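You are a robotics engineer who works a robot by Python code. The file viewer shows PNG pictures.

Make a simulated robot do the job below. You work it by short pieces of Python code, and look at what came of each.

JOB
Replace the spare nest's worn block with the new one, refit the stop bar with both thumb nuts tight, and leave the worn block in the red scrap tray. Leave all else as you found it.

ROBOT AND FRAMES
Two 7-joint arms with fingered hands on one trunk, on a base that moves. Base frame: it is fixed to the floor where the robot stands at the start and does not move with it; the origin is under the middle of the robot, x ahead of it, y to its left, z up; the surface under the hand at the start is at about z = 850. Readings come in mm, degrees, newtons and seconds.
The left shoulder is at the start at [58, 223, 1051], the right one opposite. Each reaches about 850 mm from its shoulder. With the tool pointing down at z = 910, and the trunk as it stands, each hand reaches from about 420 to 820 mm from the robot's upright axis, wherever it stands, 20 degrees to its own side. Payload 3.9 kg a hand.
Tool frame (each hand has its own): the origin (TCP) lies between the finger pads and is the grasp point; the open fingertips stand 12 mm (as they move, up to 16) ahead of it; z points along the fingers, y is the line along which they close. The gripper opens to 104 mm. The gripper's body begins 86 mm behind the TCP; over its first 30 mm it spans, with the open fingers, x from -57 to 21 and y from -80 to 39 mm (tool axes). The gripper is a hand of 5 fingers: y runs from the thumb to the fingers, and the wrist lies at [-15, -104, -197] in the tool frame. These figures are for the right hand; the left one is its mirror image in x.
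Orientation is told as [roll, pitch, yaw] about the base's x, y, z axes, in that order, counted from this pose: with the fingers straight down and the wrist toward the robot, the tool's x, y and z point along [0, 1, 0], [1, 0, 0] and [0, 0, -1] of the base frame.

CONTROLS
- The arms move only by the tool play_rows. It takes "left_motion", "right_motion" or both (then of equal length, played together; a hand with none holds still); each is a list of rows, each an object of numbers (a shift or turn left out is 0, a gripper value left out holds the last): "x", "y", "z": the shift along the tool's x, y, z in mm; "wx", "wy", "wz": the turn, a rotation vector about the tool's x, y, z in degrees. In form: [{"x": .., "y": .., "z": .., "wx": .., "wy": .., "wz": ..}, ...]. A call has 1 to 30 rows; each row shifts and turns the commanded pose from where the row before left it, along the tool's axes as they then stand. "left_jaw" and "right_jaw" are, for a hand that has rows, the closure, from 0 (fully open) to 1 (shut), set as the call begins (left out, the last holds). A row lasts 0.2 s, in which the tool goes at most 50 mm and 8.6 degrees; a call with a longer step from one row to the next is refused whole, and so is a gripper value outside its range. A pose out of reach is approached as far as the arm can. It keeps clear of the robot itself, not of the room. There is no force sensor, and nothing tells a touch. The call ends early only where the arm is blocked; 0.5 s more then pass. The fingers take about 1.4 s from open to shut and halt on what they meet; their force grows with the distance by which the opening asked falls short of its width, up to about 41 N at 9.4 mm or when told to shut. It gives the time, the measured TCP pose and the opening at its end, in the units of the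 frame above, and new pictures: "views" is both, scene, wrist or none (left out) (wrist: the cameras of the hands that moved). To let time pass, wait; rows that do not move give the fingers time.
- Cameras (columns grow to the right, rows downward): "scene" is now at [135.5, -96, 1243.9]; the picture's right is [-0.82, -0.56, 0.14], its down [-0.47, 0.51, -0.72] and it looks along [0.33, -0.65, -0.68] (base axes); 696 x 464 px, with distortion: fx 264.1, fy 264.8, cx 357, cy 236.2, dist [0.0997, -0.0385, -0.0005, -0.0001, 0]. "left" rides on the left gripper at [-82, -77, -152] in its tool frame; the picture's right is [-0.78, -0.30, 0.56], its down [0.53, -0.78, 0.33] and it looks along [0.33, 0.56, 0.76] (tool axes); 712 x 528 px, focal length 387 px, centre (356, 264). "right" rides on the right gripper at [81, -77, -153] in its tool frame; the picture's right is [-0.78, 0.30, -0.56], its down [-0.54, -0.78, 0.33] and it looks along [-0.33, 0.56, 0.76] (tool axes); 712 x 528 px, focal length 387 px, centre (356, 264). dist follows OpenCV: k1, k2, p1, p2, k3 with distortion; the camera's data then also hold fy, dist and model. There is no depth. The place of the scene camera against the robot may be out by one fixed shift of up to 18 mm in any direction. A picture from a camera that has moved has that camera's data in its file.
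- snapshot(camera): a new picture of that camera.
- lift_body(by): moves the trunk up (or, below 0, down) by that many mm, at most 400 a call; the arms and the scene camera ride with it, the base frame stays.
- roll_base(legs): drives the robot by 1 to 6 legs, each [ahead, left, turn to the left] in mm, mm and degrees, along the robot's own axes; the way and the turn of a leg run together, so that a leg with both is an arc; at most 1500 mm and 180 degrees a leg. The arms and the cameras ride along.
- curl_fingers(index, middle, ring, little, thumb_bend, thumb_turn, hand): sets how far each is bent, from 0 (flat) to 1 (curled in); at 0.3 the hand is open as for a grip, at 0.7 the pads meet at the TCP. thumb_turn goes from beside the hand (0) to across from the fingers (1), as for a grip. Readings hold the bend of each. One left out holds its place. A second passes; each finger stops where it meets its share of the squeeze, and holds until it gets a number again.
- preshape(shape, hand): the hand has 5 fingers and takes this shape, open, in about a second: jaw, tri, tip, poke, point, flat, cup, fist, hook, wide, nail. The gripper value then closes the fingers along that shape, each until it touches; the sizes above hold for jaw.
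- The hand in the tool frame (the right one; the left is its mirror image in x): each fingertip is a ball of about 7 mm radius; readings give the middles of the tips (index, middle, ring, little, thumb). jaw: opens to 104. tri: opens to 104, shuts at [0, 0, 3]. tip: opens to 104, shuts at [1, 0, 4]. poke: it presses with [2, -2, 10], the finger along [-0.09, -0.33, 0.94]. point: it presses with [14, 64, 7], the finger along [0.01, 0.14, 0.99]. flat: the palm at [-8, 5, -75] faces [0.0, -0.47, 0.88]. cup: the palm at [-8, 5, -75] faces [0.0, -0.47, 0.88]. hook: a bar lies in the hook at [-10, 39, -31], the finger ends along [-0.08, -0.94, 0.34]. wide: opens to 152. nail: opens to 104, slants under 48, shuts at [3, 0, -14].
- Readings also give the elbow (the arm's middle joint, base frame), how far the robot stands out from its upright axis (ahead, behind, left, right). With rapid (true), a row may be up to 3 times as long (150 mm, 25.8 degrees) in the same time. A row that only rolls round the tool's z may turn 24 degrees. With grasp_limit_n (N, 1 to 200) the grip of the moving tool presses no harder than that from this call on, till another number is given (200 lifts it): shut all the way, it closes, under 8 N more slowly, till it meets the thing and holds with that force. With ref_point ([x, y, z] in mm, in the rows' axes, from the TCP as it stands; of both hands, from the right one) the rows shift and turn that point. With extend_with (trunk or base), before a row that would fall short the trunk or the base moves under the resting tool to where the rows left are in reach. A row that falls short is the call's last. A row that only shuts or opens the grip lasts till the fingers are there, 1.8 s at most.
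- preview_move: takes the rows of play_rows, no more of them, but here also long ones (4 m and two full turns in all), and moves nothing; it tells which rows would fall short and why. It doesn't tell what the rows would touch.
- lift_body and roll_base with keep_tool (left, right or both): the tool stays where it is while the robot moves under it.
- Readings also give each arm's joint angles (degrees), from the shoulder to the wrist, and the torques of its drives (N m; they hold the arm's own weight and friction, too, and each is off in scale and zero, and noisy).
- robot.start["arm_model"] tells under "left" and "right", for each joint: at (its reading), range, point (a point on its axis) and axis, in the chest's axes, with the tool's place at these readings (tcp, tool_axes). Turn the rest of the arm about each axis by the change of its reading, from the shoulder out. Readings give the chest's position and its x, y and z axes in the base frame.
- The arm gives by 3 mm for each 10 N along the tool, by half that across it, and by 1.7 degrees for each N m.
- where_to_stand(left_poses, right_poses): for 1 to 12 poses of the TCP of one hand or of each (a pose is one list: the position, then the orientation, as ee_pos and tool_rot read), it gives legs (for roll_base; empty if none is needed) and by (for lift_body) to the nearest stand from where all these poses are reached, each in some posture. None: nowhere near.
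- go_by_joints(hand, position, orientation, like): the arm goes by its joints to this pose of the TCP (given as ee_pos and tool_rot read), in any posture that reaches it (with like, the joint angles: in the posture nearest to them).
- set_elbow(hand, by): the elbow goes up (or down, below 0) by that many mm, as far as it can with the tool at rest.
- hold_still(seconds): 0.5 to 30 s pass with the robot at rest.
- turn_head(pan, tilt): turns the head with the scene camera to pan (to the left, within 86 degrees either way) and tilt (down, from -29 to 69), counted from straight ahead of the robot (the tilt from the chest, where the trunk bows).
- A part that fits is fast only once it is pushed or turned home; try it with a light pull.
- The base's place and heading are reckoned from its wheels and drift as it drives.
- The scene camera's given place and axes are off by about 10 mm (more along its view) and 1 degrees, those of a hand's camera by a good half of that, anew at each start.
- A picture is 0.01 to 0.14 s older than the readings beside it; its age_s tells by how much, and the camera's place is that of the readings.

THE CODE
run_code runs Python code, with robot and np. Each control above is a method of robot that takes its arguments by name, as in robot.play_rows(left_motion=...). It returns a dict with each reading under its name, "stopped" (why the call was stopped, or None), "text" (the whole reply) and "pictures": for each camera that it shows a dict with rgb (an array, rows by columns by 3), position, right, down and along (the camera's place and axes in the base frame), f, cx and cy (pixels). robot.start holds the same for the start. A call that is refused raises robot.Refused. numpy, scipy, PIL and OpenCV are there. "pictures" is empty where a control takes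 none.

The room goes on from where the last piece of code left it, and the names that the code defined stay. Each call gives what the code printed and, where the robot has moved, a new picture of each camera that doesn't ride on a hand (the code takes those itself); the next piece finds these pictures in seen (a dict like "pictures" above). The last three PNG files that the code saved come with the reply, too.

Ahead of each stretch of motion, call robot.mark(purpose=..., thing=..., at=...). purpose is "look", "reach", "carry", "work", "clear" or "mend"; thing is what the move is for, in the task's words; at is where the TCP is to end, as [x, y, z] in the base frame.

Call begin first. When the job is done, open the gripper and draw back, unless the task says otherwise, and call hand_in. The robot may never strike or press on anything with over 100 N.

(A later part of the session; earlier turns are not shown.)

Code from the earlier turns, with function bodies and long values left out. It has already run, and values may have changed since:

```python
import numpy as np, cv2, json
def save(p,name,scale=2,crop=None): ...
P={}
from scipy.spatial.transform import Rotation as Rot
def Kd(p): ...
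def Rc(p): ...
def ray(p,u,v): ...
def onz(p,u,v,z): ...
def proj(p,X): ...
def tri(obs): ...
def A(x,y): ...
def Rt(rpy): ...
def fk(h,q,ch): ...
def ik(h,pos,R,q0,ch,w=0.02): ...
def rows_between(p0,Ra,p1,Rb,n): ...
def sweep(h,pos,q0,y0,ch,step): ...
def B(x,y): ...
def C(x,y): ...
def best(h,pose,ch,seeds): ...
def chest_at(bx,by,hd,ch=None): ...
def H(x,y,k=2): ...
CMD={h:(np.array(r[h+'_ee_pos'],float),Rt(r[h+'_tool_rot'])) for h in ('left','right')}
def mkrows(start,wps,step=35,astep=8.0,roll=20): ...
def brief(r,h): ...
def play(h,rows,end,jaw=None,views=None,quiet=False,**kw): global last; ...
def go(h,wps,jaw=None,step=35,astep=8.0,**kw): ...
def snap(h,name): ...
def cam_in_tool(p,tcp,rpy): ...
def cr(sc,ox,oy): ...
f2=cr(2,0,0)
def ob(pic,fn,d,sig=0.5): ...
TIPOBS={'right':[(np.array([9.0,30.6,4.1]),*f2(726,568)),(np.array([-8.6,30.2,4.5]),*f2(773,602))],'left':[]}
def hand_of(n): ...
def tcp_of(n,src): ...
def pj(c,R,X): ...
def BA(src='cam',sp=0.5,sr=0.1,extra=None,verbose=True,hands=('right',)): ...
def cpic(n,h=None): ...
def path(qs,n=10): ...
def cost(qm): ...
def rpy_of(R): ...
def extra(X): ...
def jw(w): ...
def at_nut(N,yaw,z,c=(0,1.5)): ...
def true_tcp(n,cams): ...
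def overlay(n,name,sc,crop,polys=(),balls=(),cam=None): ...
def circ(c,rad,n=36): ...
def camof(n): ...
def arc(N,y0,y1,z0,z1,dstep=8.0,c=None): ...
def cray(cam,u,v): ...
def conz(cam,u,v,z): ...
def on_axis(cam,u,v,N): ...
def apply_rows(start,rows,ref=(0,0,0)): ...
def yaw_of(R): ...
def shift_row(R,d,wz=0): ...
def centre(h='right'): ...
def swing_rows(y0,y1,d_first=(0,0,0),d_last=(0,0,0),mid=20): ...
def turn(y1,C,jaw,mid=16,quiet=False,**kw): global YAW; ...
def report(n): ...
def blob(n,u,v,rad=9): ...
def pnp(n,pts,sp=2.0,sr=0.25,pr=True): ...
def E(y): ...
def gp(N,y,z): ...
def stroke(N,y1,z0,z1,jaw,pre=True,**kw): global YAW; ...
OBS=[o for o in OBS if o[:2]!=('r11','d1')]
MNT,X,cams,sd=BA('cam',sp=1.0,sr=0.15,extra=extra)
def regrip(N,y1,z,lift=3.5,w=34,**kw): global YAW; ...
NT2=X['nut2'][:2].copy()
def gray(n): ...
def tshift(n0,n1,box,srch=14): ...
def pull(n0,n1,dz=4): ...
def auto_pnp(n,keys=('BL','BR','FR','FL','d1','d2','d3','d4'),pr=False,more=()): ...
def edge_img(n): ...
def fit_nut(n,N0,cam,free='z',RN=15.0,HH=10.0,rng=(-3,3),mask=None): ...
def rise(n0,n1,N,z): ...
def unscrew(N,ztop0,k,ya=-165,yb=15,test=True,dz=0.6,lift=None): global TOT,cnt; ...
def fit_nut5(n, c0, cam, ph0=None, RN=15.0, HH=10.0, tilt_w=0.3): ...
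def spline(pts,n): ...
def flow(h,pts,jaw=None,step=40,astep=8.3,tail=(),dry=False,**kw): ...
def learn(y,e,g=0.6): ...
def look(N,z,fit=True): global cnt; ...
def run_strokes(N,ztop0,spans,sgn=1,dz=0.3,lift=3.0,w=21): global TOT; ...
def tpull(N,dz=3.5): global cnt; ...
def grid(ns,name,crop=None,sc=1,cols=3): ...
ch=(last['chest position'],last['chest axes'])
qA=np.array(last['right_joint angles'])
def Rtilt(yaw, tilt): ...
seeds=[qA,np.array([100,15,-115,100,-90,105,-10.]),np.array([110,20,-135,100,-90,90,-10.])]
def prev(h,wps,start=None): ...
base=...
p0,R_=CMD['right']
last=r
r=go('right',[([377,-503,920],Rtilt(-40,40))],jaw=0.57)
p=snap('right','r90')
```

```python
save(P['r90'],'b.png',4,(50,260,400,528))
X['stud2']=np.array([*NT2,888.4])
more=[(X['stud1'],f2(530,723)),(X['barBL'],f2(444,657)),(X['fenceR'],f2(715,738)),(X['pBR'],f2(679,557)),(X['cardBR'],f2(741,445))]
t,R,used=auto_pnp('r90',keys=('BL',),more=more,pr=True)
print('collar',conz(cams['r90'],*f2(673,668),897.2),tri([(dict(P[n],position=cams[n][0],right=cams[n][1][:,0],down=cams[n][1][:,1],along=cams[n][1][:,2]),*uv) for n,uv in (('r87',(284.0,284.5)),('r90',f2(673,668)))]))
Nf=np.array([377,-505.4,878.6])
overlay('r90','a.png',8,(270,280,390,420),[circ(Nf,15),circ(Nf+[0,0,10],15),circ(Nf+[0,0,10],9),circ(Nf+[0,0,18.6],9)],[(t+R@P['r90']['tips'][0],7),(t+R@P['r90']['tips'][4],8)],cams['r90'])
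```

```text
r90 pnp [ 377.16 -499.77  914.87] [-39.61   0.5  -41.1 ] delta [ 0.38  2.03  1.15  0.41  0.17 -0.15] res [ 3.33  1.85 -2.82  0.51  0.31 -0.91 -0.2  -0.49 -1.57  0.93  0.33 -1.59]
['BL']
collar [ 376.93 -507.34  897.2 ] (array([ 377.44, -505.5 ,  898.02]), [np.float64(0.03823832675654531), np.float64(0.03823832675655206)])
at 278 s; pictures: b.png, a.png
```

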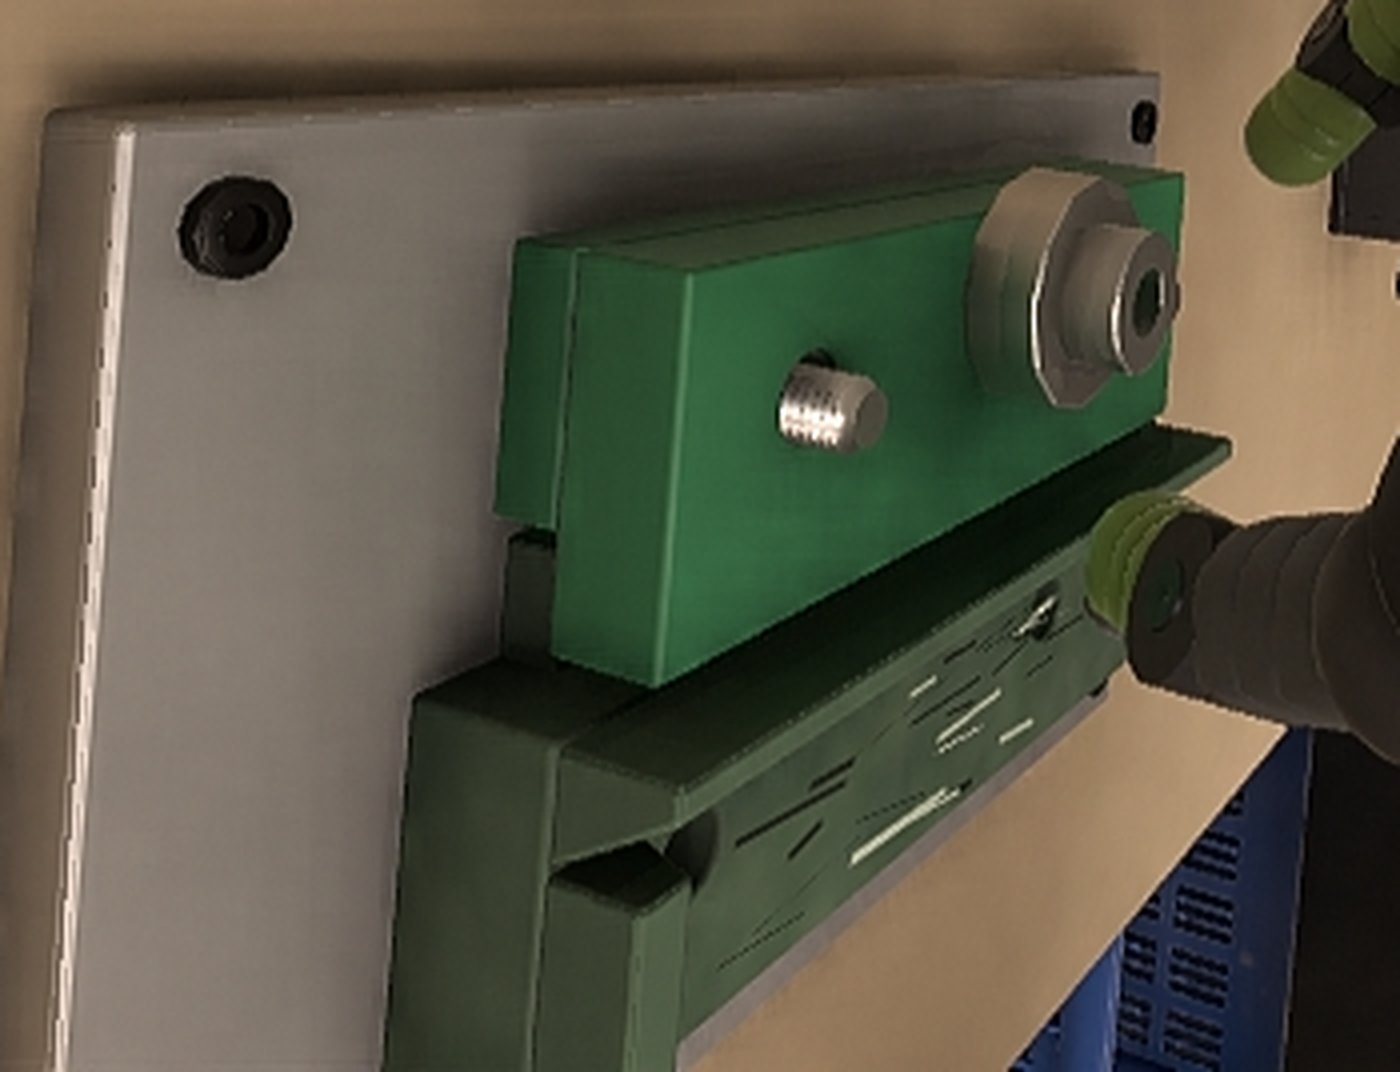

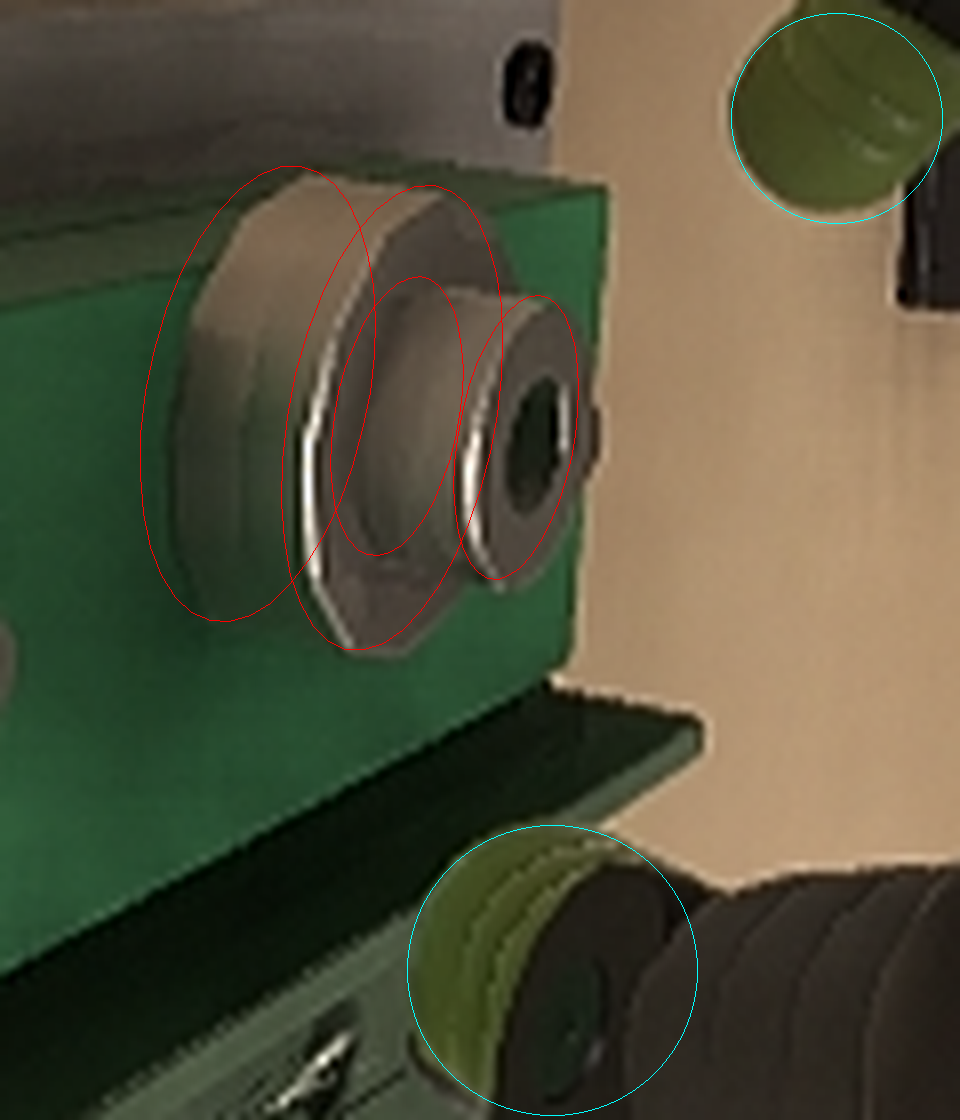

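```python
a90=cr(4,50,260)
ob('r90',a90,dict(BL=(241,226),BR=(1145,122),pBL=(127,127),pBR=(1158,74),barBL=(690,272),barBR=(1184,173),barFL=(657,686),barFR=(1166,415),fenceR=(1228,440),stud1=(868,418),collar=(1150,303)),0.6)
ob('r90',f2,dict(cardBR=(741,445),d1=(672,388),d2=(734,415),d3=(949,227),d4=(963,288),dn1=(888,318),dn2=(783,378)),0.8)
for n in ('r87','r88','r53'):
    auto_pnp(n)
    for k in ('BL','BR','FR','FL'):
        u,v=pj(*cams[n],X[k])[0];dep=((X[k]-cams[n][0])@cams[n][1])[2]
        if k in auto_pnp(n)[2]: OBS.append((n,k,*blob(n,u,v,int(4.3*386.7/dep*1.35+2)),0.4))
OBS.append(('r87','collar',284.0,284.5,0.6))
ob('r88',cr(6,270,260),dict(stud1=(455,505),barBL=(362,246)),0.6)
TIPOBS['right'].append((np.array([0.0,30.0,4.6]),*cr(8,270,280)(836,120)))
oldX=dict(X)
MNT,Xn,cn,sd=BA('cam',sp=1.0,sr=0.15,extra=extra);cams.update(cn);X.update(Xn)
for k in Xn:
    if k[0]!='d' or k[1]=='o': print(k,X[k],sd[k])
t,R=true_tcp('r90',cams);print(t,rpy_of(R))
Nf=X['collar']-[0,0,X['nut1'][2]-X['barBL'][2]]
overlay('r90','a.png',8,(270,280,390,420),[circ(Nf,15),circ(Nf+[0,0,10],15),circ(Nf+[0,0,10],9),circ(X['collar'],9)],[(t+R@P['r90']['tips'][0],7),(t+R@P['r90']['tips'][4],8)],cams['r90'])
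```

```text
cost 57.3 rms 0.38 mount [ 1.59 -3.66  2.11  1.22 -0.08 -0.34] sd [0.59 0.65 0.82 0.14 0.11 0.15]
   r1 [-0.36  0.35 -0.22  0.   -0.02  0.04]
   r10 [-0.49  0.32  0.2  -0.01 -0.01  0.  ]
   r11 [ 0.96 -0.87  0.02  0.09 -0.04  0.1 ]
   r2 [ 0.29  0.54  0.22 -0.    0.04 -0.03]
   r3 [-0.23  0.22  0.46 -0.01  0.04 -0.01]
   r4 [ 0.65 -0.73 -0.54 -0.03  0.04 -0.04]
   r5 [-0.45 -1.19  0.38 -0.05 -0.01 -0.04]
   r53 [ 0.19 -0.39 -0.1  -0.02 -0.   -0.05]
   r87 [ 0.01 -0.11  0.14  0.04 -0.08  0.  ]
   r88 [ 0.1   0.77 -0.56 -0.01  0.01  0.06]
   r9 [-0.46  0.2   0.12 -0.07 -0.06  0.  ]
   r90 [-0.12  0.7  -0.12  0.03  0.05  0.01]
  outlier ('r11', 'BR') [-1.7  -0.67]
BL [ 394.07 -414.25  858.69] [0.57 0.62 0.76]
BR [ 389.04 -585.64  858.65] [0.4  0.44 0.76]
FR [ 287.47 -582.67  858.53] [0.5  0.52 0.77]
barBL [ 388.05 -442.71  879.36] [0.52 0.54 0.75]
barBR [ 384.49 -556.9   879.47] [0.39 0.43 0.74]
barFL [ 349.61 -440.91  879.68] [0.54 0.56 0.78]
barFR [ 346.06 -556.1   879.54] [0.41 0.45 0.77]
blkFRt [ 304.17 -561.98  874.92] [0.45 0.48 0.77]
cardBR [ 443.71 -658.14  853.54] [0.68 0.84 1.03]
collar [ 376.82 -505.73  897.92] [0.46 0.53 0.79]
dowL [ 327.07 -453.12  868.98] [0.52 0.55 1.16]
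fenceR [ 342.79 -562.3   889.42] [0.41 0.44 0.8 ]
fenceRb [ 332.74 -562.58  874.98] [0.47 0.47 0.81]
holeL [ 327.28 -453.08  875.92] [0.52 0.55 1.11]
holeR [ 324.91 -527.72  874.85] [0.42 0.45 0.8 ]
nut1 [ 371.73 -461.48  897.74] [0.46 0.5  0.75]
nut2 [ 369.49 -537.29  897.67] [0.38 0.41 0.75]
pBL [ 402.44 -406.1   856.99] [0.6  0.65 0.79]
pBR [ 397.35 -594.18  856.99] [0.44 0.49 0.78]
pFR [ 278.88 -590.9   857.12] [0.53 0.56 0.79]
stud1 [ 371.67 -461.77  887.17] [0.47 0.5  0.78]
tcorner [ 746.79 -887.19  847.02] [7.07 4.75 4.32]
[ 376.66 -501.1   913.59] [-39.83   0.16 -40.94]
at 278 s; pictures: a.png
```

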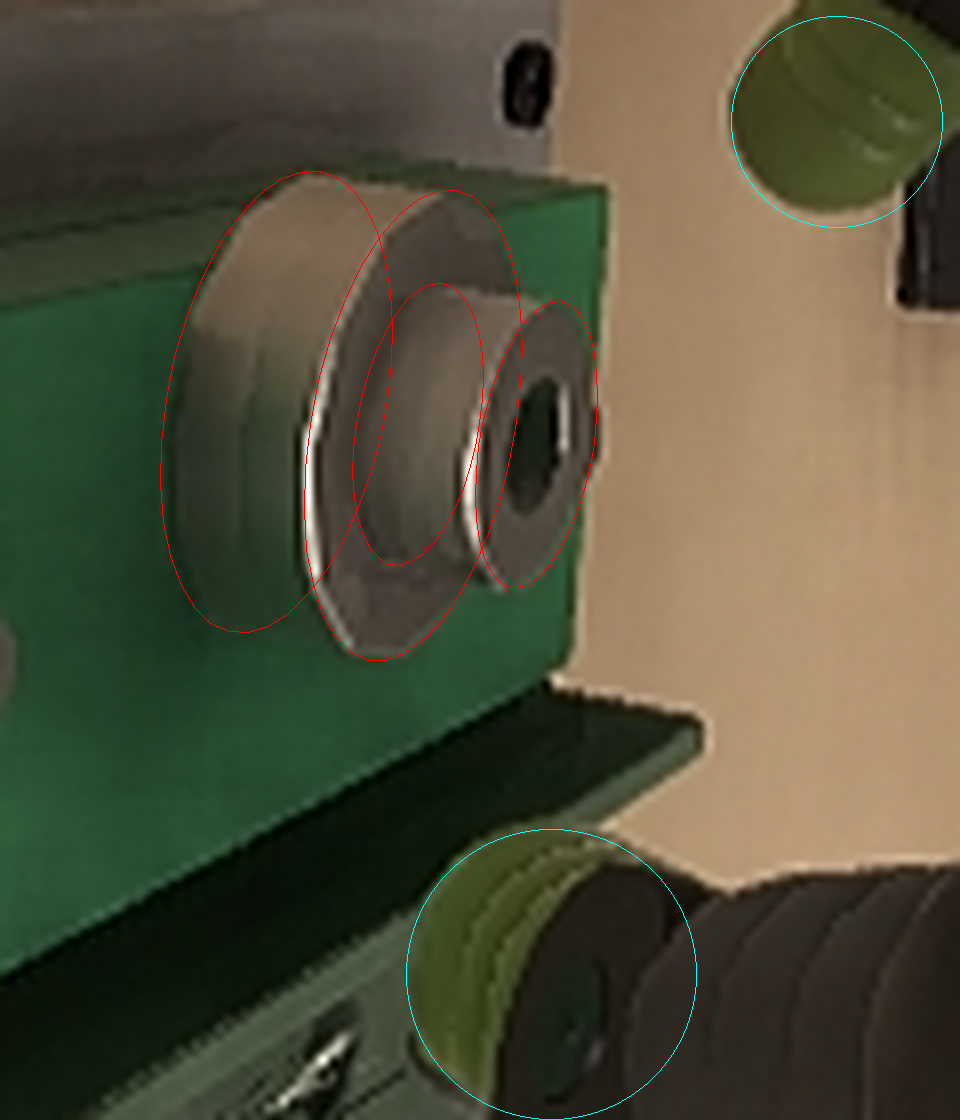

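```python
NT1=X['nut1'][:2].copy();NT2=X['nut2'][:2].copy();X['stud2']=np.array([*NT2,X['stud1'][2]]);X['FL']=X['BL']+X['FR']-X['BR']
def resync(h,t,R=None):
    CMD[h]=(np.array(t,float),CMD[h][1] if R is None else R)
resync('right',t)
PIN=np.array([0,0.3,4.1]);Rg=CMD['right'][1]
tg=np.array([376.8,-505.7,887.6])-R@PIN
r=go('right',[(tg+[0,0,12],Rg,1),(tg+[0,0,4],Rg,1),(tg+[0,0,1],Rg,1)],jaw=1-38.5/100)
p=snap('right','r91');save(p,'b.png',4,(50,240,420,528));print(r['right_fingertips'])
def track_pnp(n0,n1,keys,half=12,sp=1.5,sr=0.2,pr=True):
    # points seen in n0 (pose known) are found again in n1 by warped patches
    c0=cams[n0];c1=camof(n1);g0=gray(n0);g1=gray(n1);pts=[]
    for it in range(2):
        pts=[];info=[]
        for k in keys:
            Xk=X[k] if isinstance(k,str) else np.array(k);q=Xk+np.array([[0,0,0],[8,0,0],[0,8,0]])
            u0=pj(*c0,q);u1=pj(*c1,q);S=half+(7 if it==0 else 3)
            if not(S+1<u1[0,0]<711-S-1 and S+1<u1[0,1]<527-S-1 and half<u0[0,0]<712-half and half<u0[0,1]<528-half): continue
            ui=np.round(u1[0]).astype(int);M=cv2.getAffineTransform(u0.astype(np.float32),(u1-u1[0]+half).astype(np.float32))
            T=cv2.warpAffine(g0,M,(2*half+1,2*half+1),flags=cv2.INTER_CUBIC);Sx=g1[ui[1]-S:ui[1]+S+1,ui[0]-S:ui[0]+S+1]
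            c=cv2.matchTemplate(Sx,T,cv2.TM_CCOEFF_NORMED);j,i=np.unravel_index(c.argmax(),c.shape)
            if c.max()<0.8 or not(0<i<c.shape[1]-1 and 0<j<c.shape[0]-1): continue
            sub=lambda a,b,c_:0.5*(a-c_)/(a-2*b+c_)
            pts.append((Xk,ui+np.array([i+sub(*c[j,i-1:i+2]),j+sub(*c[j-1:j+2,i])])-(S-half)));info.append(k)
        t,R=pnp(n1,pts,sp=sp,sr=sr,pr=pr and it==1);c1=cams[n1]
    if pr: print(info)
    return t,R
t,R=track_pnp('r90','r91',['BL','pBL','barBL','barFL','stud1','cardBR','d1','d2'])
print('pinch point',t+R@PIN,[ (t+R@P['r91']['tips'][i]) for i in (0,4)])
```

```text
t 278.7 right pos [ 376.6 -506.4  893.6] rot [-40.    0.1 -40.8] w 39.8 | err [-1.7  -2.87  1.85] [ 0.06  0.08 -0.8 ] stopped None
    q [ 103.2    2.4 -126.2  101.2 -106.2  100.8  -76.6] elbow [ 271.6 -575.2 1235.4]
[[-0.2, 26.3, 4.3], [-8.3, -4.2, -47.2], [-25.1, -6.9, -54.3], [-35.4, -7.7, -61.6], [0.6, -26.9, 3.4]]
r91 pnp [ 377.67 -503.84  892.29] [-39.68   0.19 -40.82] delta [ 0.85  0.74 -0.37  0.14 -0.02  0.01] res [ 0.09 -0.37 -0.08  0.19  0.21  0.01  0.52  0.09 -0.87  0.25 -0.48  0.35 -0.01 -0.42  0.48 -0.11]
['BL', 'pBL', 'barBL', 'barFL', 'stud1', 'cardBR', 'd1', 'd2']
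pinch point [ 376.18 -506.01  889.13] [array([ 395.67, -523.22,  889.02]), array([ 356.19, -487.54,  889.38])]
at 279 s; pictures: scene, b.png
```

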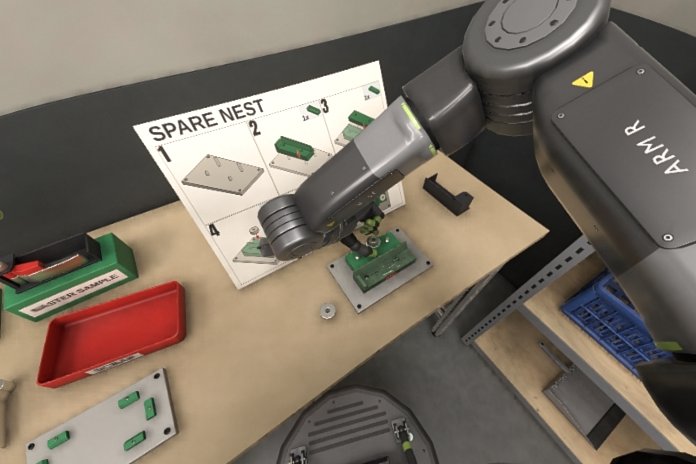

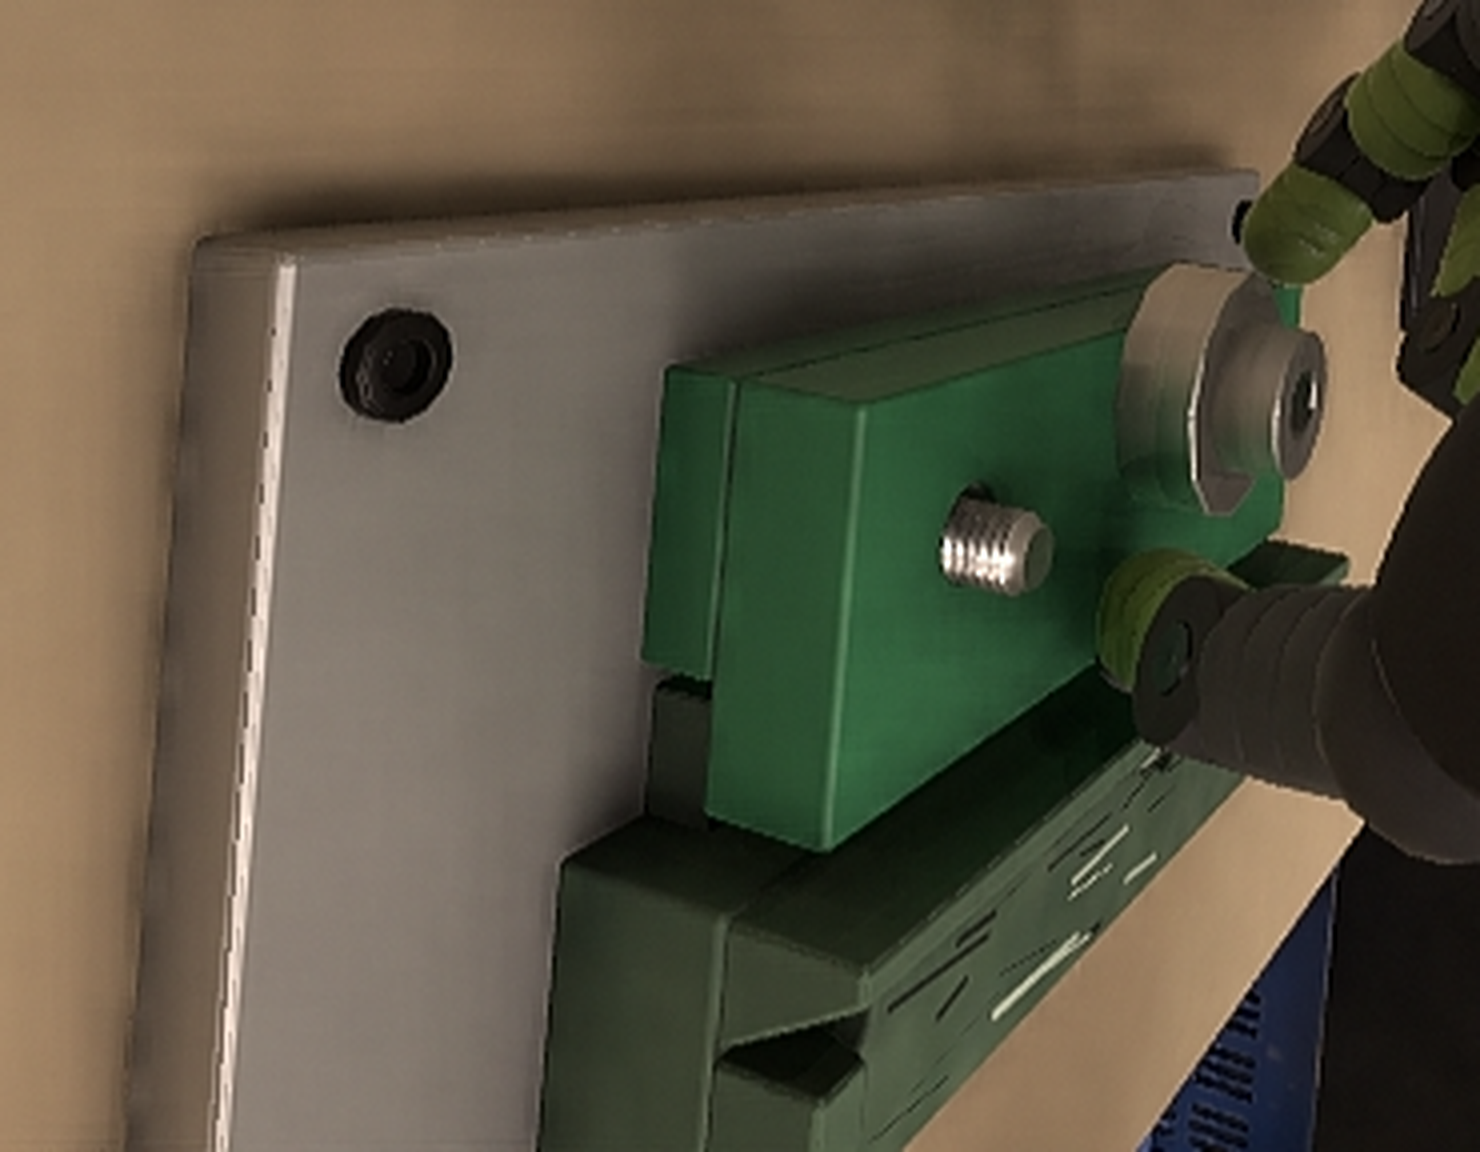

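```python
def nudge(h,d,n=1,**kw):
    d=np.array(d,float);rows=[shift_row(CMD[h][1],d/n)]*n
    return play(h,rows,(CMD[h][0]+d,CMD[h][1]),**kw)
r=nudge('right',[0.5,0.3,-2.8],quiet=True)
snap('right','r92');t,R=track_pnp('r91','r92',['BL','pBL','barBL','barFL','stud1','cardBR','d1','d2'],pr=False)
print('pinch point',t+R@PIN,P['r92']['tips'][[0,4]])
if (t+R@PIN)[2]<887.9:
    r=play('right',[{}],CMD['right'],jaw=1.0,grasp_limit_n=7)
    snap('right','r93');t,R=track_pnp('r92','r93',['BL','pBL','barBL','barFL','stud1','cardBR','d1','d2'],pr=False)
    print([ (t+R@P['r93']['tips'][i]) for i in (0,4)],P['r93']['tips'][[0,4]])
    save(P['r93'],'a.png',7,(300,260,430,420))
```

```text
pinch point [ 376.87 -505.45  887.67] [[ -0.2  27.8   4.7]
 [ -2.1 -28.3   2.5]]
t 280.8 right pos [ 378.5 -504.3  891.5] rot [-39.9   0.2 -40.8] w 23.4 | err [-0.3  -1.07  2.55] [ 0.21  0.09 -0.8 ] stopped None
    q [ 103.     2.2 -126.3  101.  -106.3  100.7  -76.6] elbow [ 273.1 -572.6 1230.4]
[array([ 388.12, -515.4 ,  886.64]), array([ 358.65, -492.02,  889.7 ])] [[  0.4  16.2   4.6]
 [ -2.6 -21.4   3.4]]
at 281 s; pictures: scene, a.png
```

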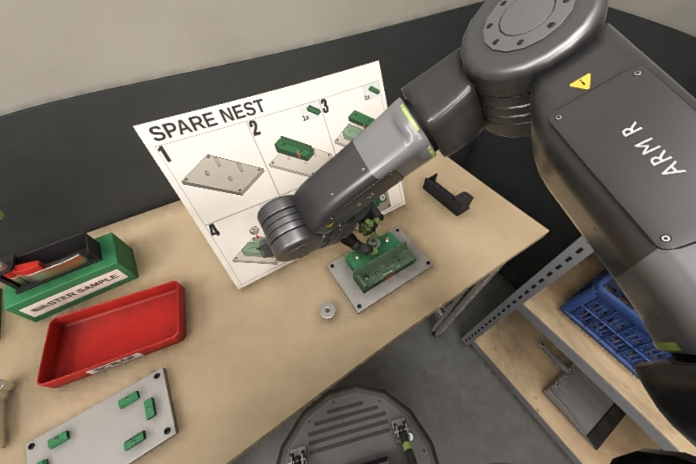

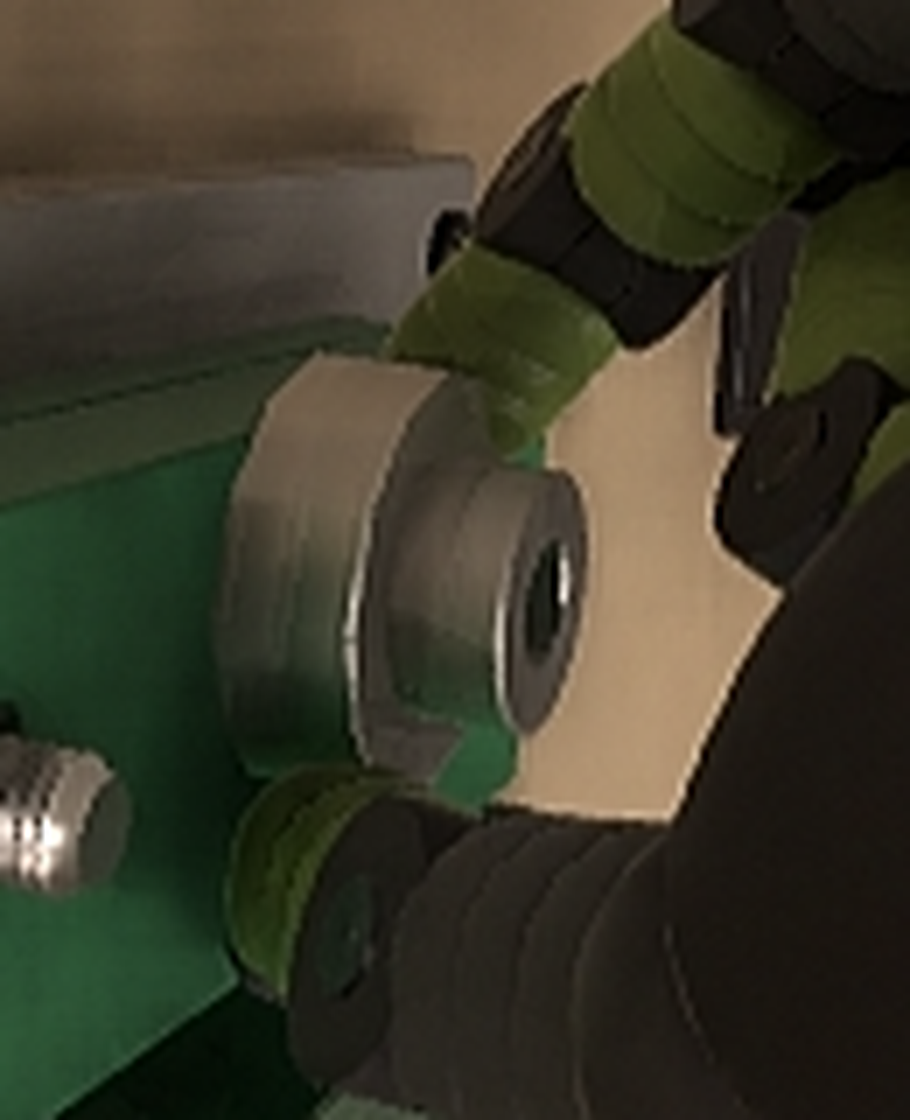

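```python
r=nudge('right',[0,0,8],3)
snap('right','r94');print(P['r94']['tips'][[0,4]]);save(P['r94'],'a.png',7,(300,260,430,420))
```

```text
t 281.9 right pos [ 377.2 -506.5  898.9] rot [-39.9   0.2 -40.7] w 21.6 | err [-1.6  -3.27  1.95] [ 0.21  0.09 -0.7 ] stopped None
    q [ 103.9    2.6 -125.8  101.7 -105.8  101.1  -76.9] elbow [ 273.6 -578.2 1239.6]
[[  0.   18.3   3.6]
 [ -0.8 -21.4   3. ]]
at 282 s; pictures: scene, a.png
```

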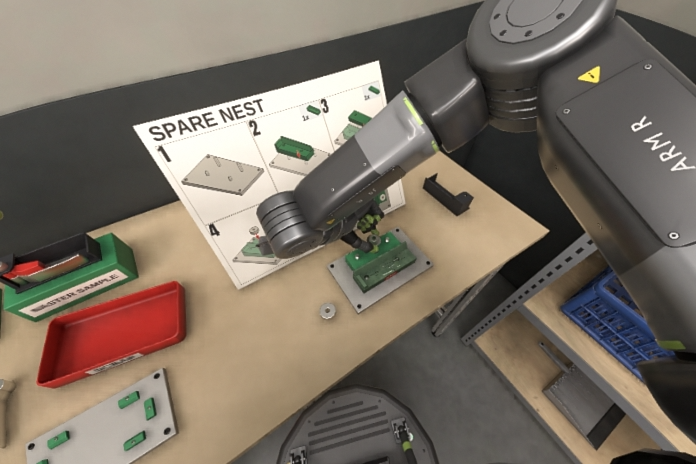

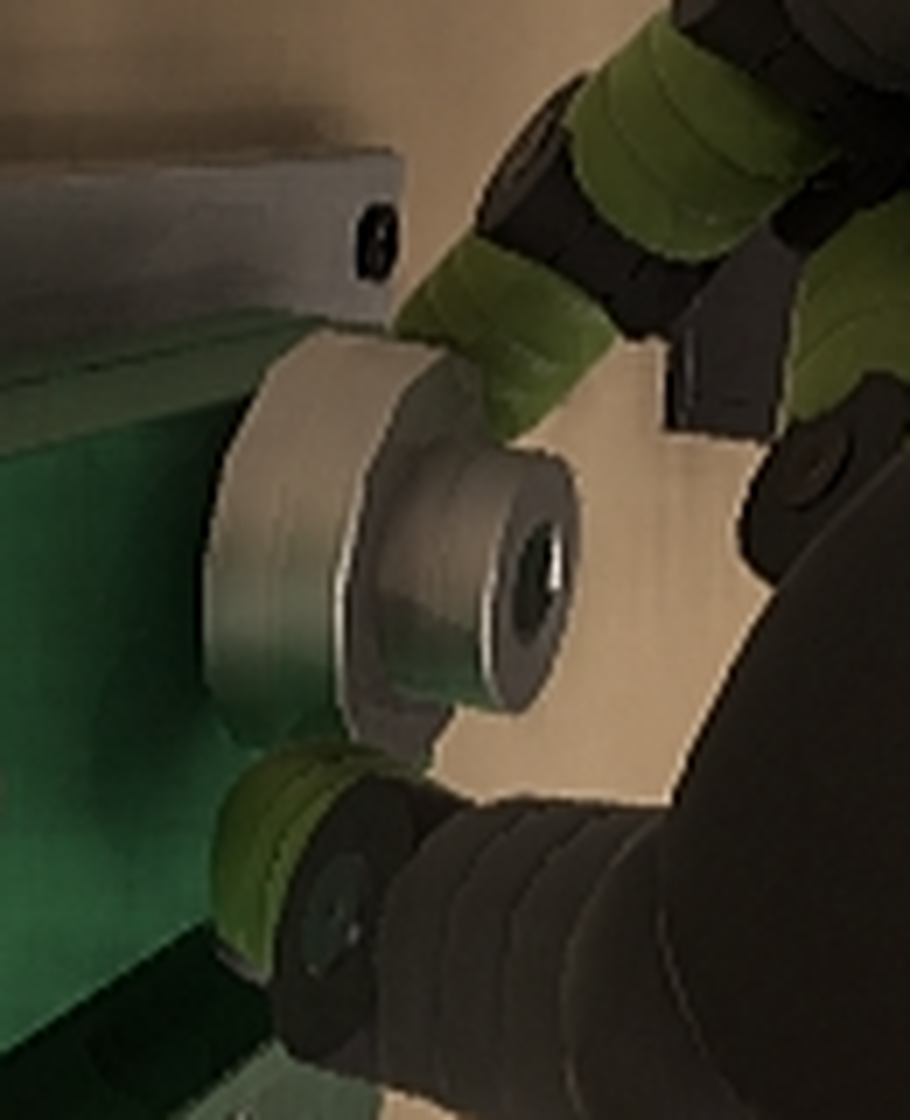

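```python
robot.mark(purpose="mend", thing="fallen left thumb nut", at=[382,-297,865])
def flow2(h,pts,jaw=None,step=35,astep=7.5,tail=(),dry=False,start=None,**kw):
    # pts: x,y,z,yaw,tilt
    from scipy.interpolate import PchipInterpolator
    pts=np.array([list(CMD[h][0])+list(start)]+list(pts),float)
    s=np.r_[0,np.cumsum(np.linalg.norm(np.diff(pts[:,:3],axis=0),axis=1)+4*np.linalg.norm(np.diff(pts[:,3:],axis=0),axis=1))]
    f=PchipInterpolator(s/s[-1],pts)
    for n in range(2,31-len(tail)):
        u=np.linspace(0,1,n+1)[1:];u=0.7*u+0.3*(3*u**2-2*u**3)
        rows,end=mkrows(CMD[h],[(a[:3],Rtilt(a[3],a[4]),1) for a in f(u)])
        if max(np.linalg.norm([o['x'],o['y'],o['z']]) for o in rows)<step and max(np.linalg.norm([o['wx'],o['wy'],o['wz']]) for o in rows)<astep: break
    r2,end=mkrows(end,list(tail));rows+=r2
    pv=robot.preview_move(**{h+'_motion':rows})
    if dry or 'every row is in reach' not in pv['text']:
        print('NOT MOVED:',len(rows),pv['text']);return None
    return play(h,rows,end,jaw,**kw)
r=flow2('right',[[379,-500,916,-39,38],[382,-400,914,-15,10],[382,-320,895,5,-25],[382,-297,873,12,-45]],start=(-40,40))
if r:
    snap('right','r95');report('r95');print(tcp_of('r95','cam')[0]);save(P['r95'],'a.png',7,(300,260,430,420));save(P['r95'],'b.png',1.5)
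```

```text
t 285.6 right pos [ 383.5 -300.2  876.3] rot [45.1  0.2 11.4] w 22.1 | err [ 1.5 -3.2  3.3] [ 0.06  0.22 -0.6 ] stopped None
    q [  81.7   32.6 -112.9  113.2 -142.2   15.   -84.4] elbow [ 170.4 -713.3 1123. ]
  cam-cmd [-0.47 -5.27  2.06] rpy [45.16  0.29 11.35] tips [[0.0, 18.3, 3.6], [-8.5, -3.0, -55.9], [-1.3, -21.8, 3.0]]
[ 381.53 -302.27  875.06]
at 286 s; pictures: scene, a.png, b.png
```

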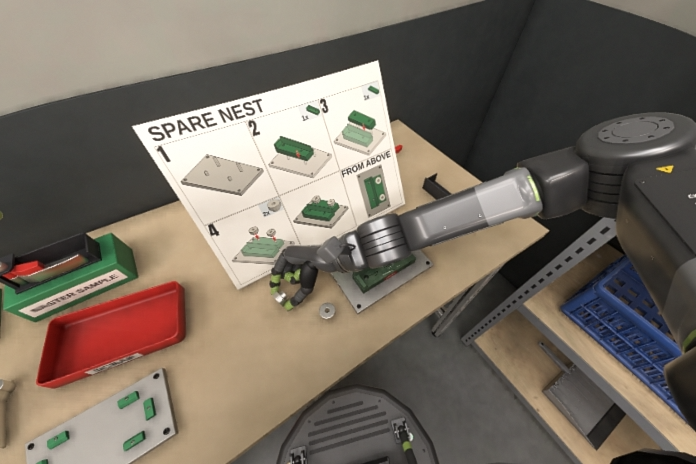

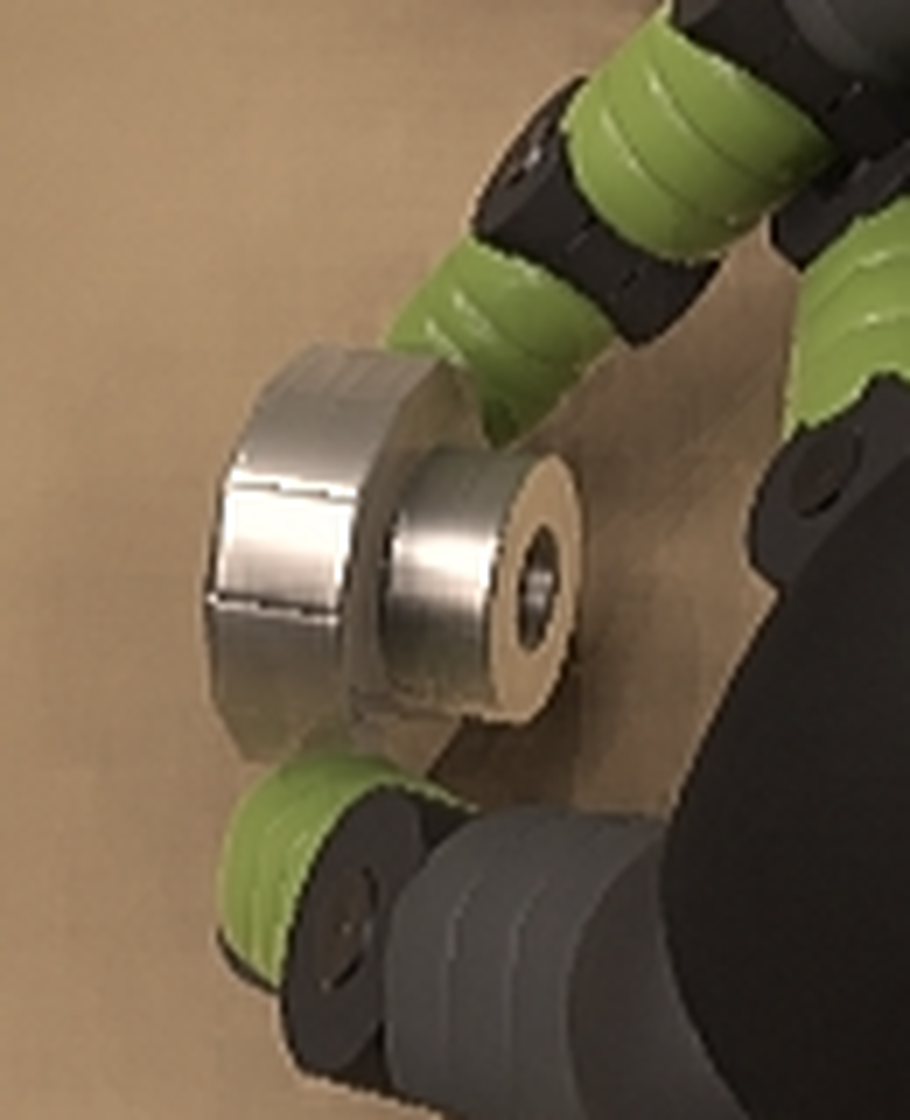

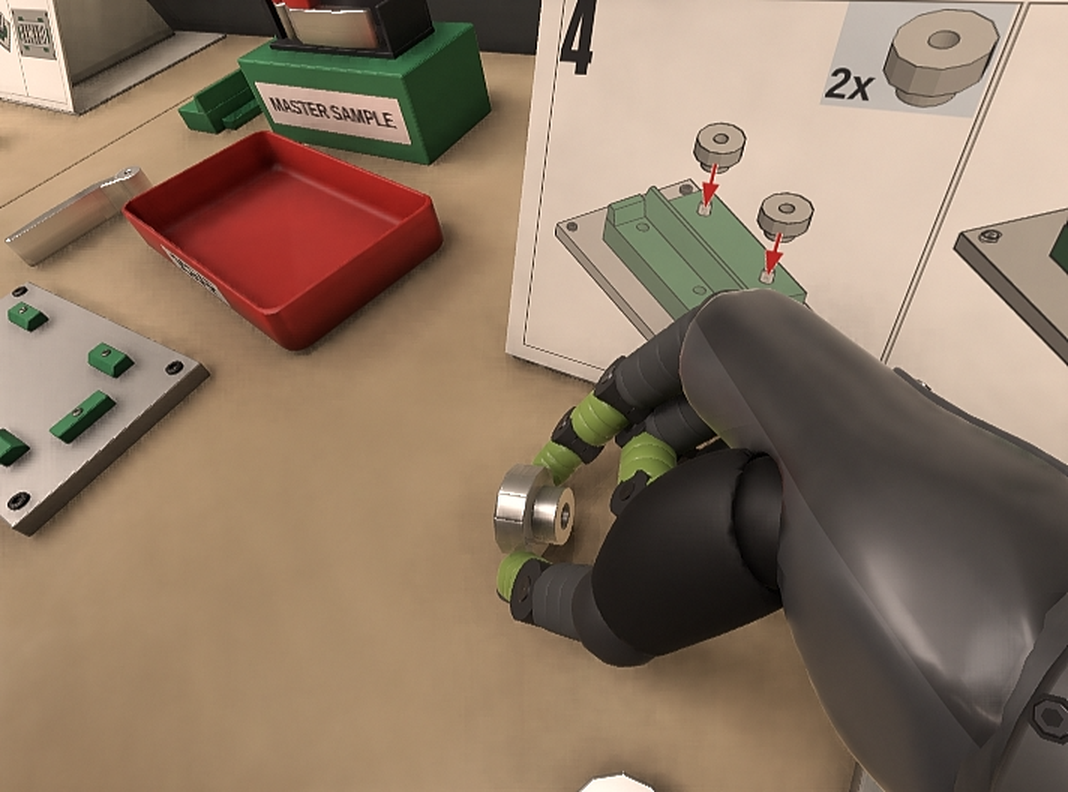

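```python
r=nudge('right',[0,0,-11.5],3)
snap('right','r96');t=tcp_of('r96','cam')[0];print(t,P['r96']['tips'][[0,4]],tshift('r95','r96',(330,310,385,368)),r['right_joint torques']);save(P['r96'],'a.png',7,(300,260,430,420))
```

```text
t 286.6 right pos [ 385.9 -300.4  863.1] rot [45.1  0.1 11.4] w 22.0 | err [ 3.9 -3.4  1.6] [ 0.08  0.12 -0.6 ] stopped None
    q [  79.8   32.2 -112.7  111.7 -143.2   14.4  -85. ] elbow [ 171.7 -710.1 1115.6]
[ 382.53 -300.56  863.38] [[  0.9  17.9   3.9]
 [ -2.4 -21.5   2. ]] (array([ 1.27, -0.08]), 0.68) [12.75, -0.82, 6.28, 2.44, -0.17, -0.46, -0.07]
at 287 s; pictures: scene, a.png
```

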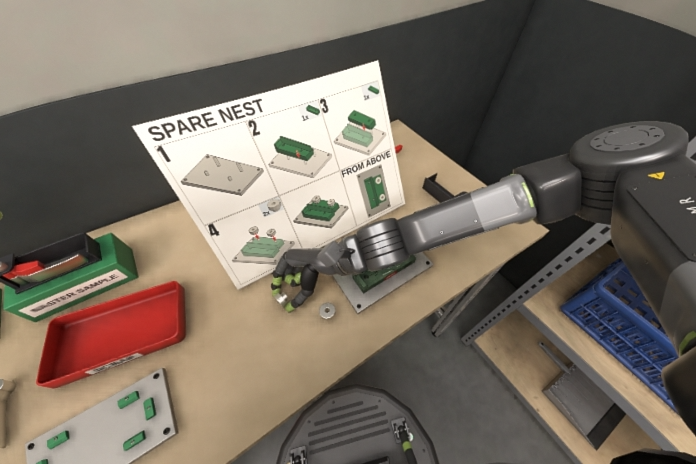

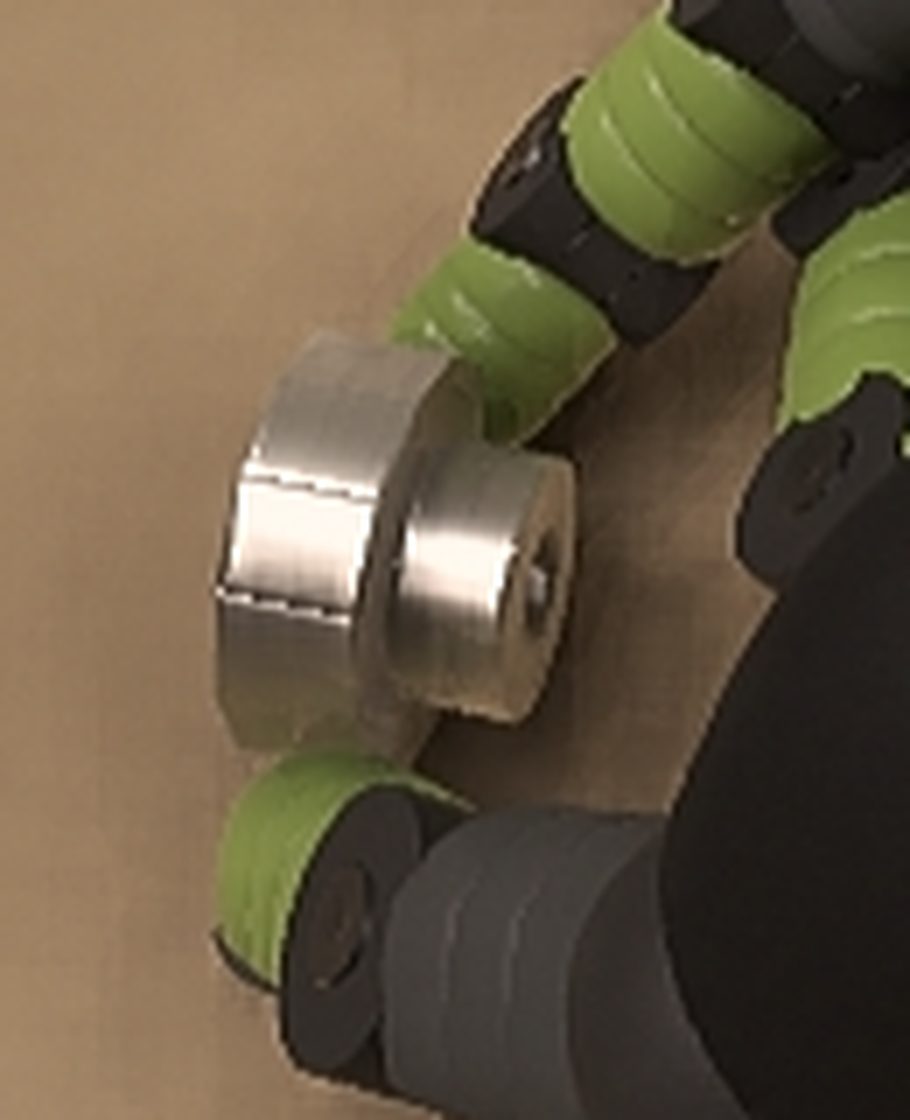

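```python
r=play('right',[{}],CMD['right'],jaw=1-44/100)
snap('right','r97');t=tcp_of('r97','cam')[0];print(t,P['r97']['tips'][[0,4]]);save(P['r97'],'a.png',7,(300,260,430,420))
```

```text
t 288.3 right pos [ 382.3 -300.   862.7] rot [45.   0.2 11.2] w 45.3 | err [ 0.3 -3.   1.2] [-0.04  0.2  -0.8 ] stopped None
    q [  79.7   32.2 -112.6  111.7 -143.3   14.5  -85. ] elbow [ 172.5 -709.1 1113.7]
[ 382.53 -300.43  862.74] [[ -0.2  30.4   4.3]
 [  0.4 -31.    3.4]]
at 288 s; pictures: scene, a.png
```

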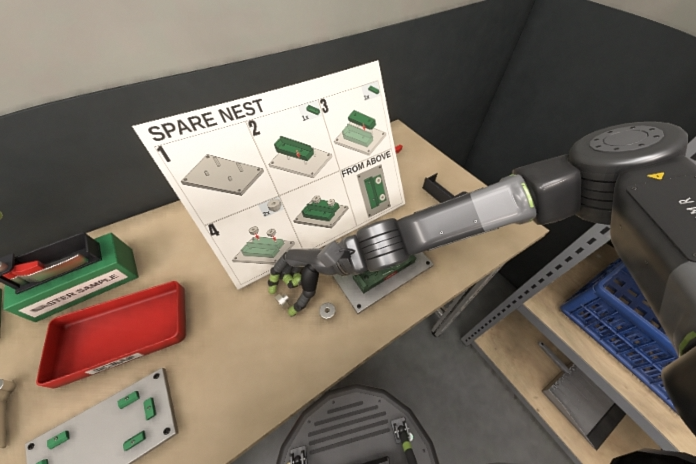

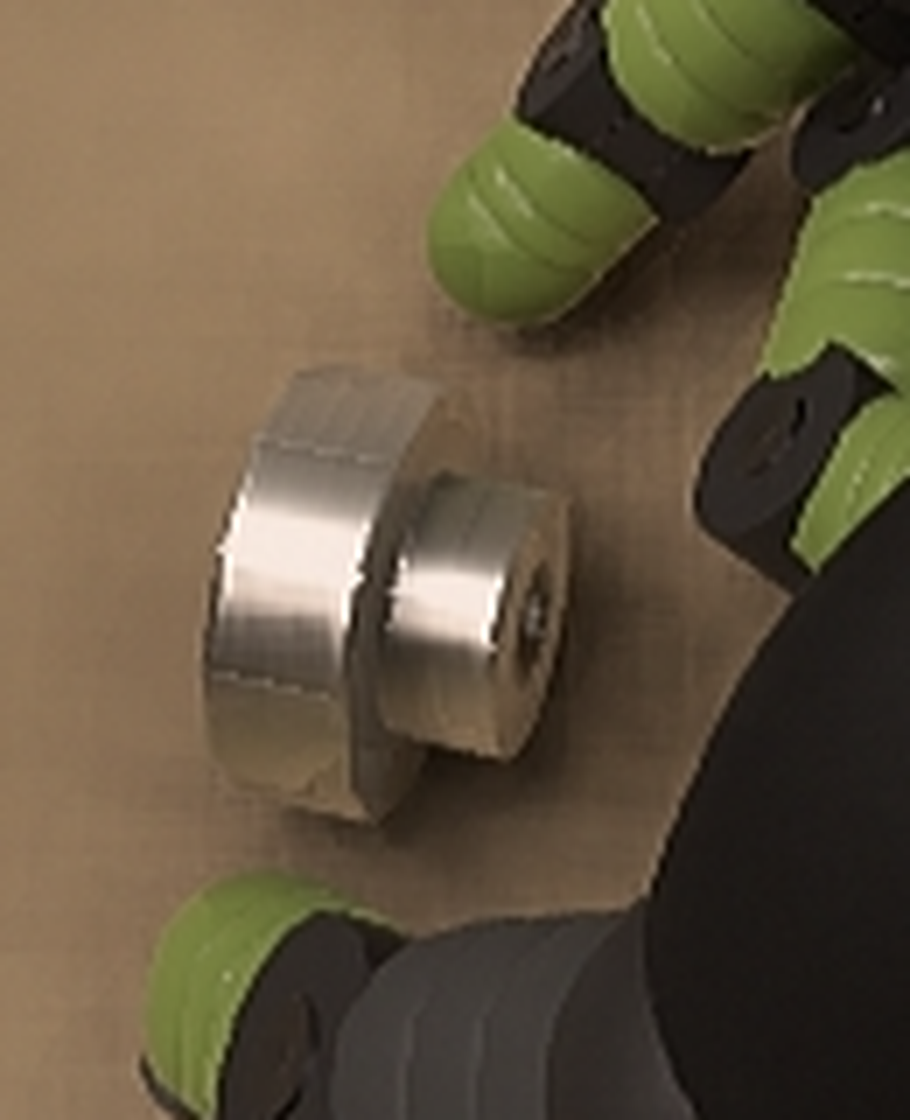

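```python
def circ3(c,ax,rad,n=36):
    ax=np.array(ax,float);u=np.cross(ax,[0,0,1.]) if abs(ax[2])<.9 else np.cross(ax,[1,0,0.]);u/=np.linalg.norm(u);v=np.cross(ax,u)
    return [np.array(c)+rad*(np.cos(a)*u+np.sin(a)*v) for a in np.linspace(0,2*np.pi,n+1)]
def nutmodel(ce,ax): return [circ3(ce,ax,9),circ3(ce+8*ax,ax,9),circ3(ce+8*ax,ax,15),circ3(ce+18*ax,ax,15)]
cams['r97']=camof('r97')
ce=conz(cams['r97'],*cr(7,300,260)(537,612),862.0);ax=Rt([0,0,12])[:,0];print(ce,ax)
overlay('r97','a.png',7,(300,260,430,420),nutmodel(ce,ax),cam=cams['r97'])
NM=ce+13*ax;print(NM)
resync('right',tcp_of('r97','cam')[0])
for tl in (40,35,30):
    pe=NM-Rtilt(12,tl)@PIN+[0,0,3]
    print(tl,prev('right',[(NM-Rtilt(12,0)@PIN+[0,0,8],Rtilt(12,0),6),(pe,Rtilt(12,tl),5)]))
```

```text
[ 383.35 -307.35  862.  ] [-0.21  0.98  0.  ]
[ 380.65 -294.63  862.  ]
40 every row is in reach
35 every row is in reach
30 every row is in reach
at 288 s; pictures: scene, a.png
```

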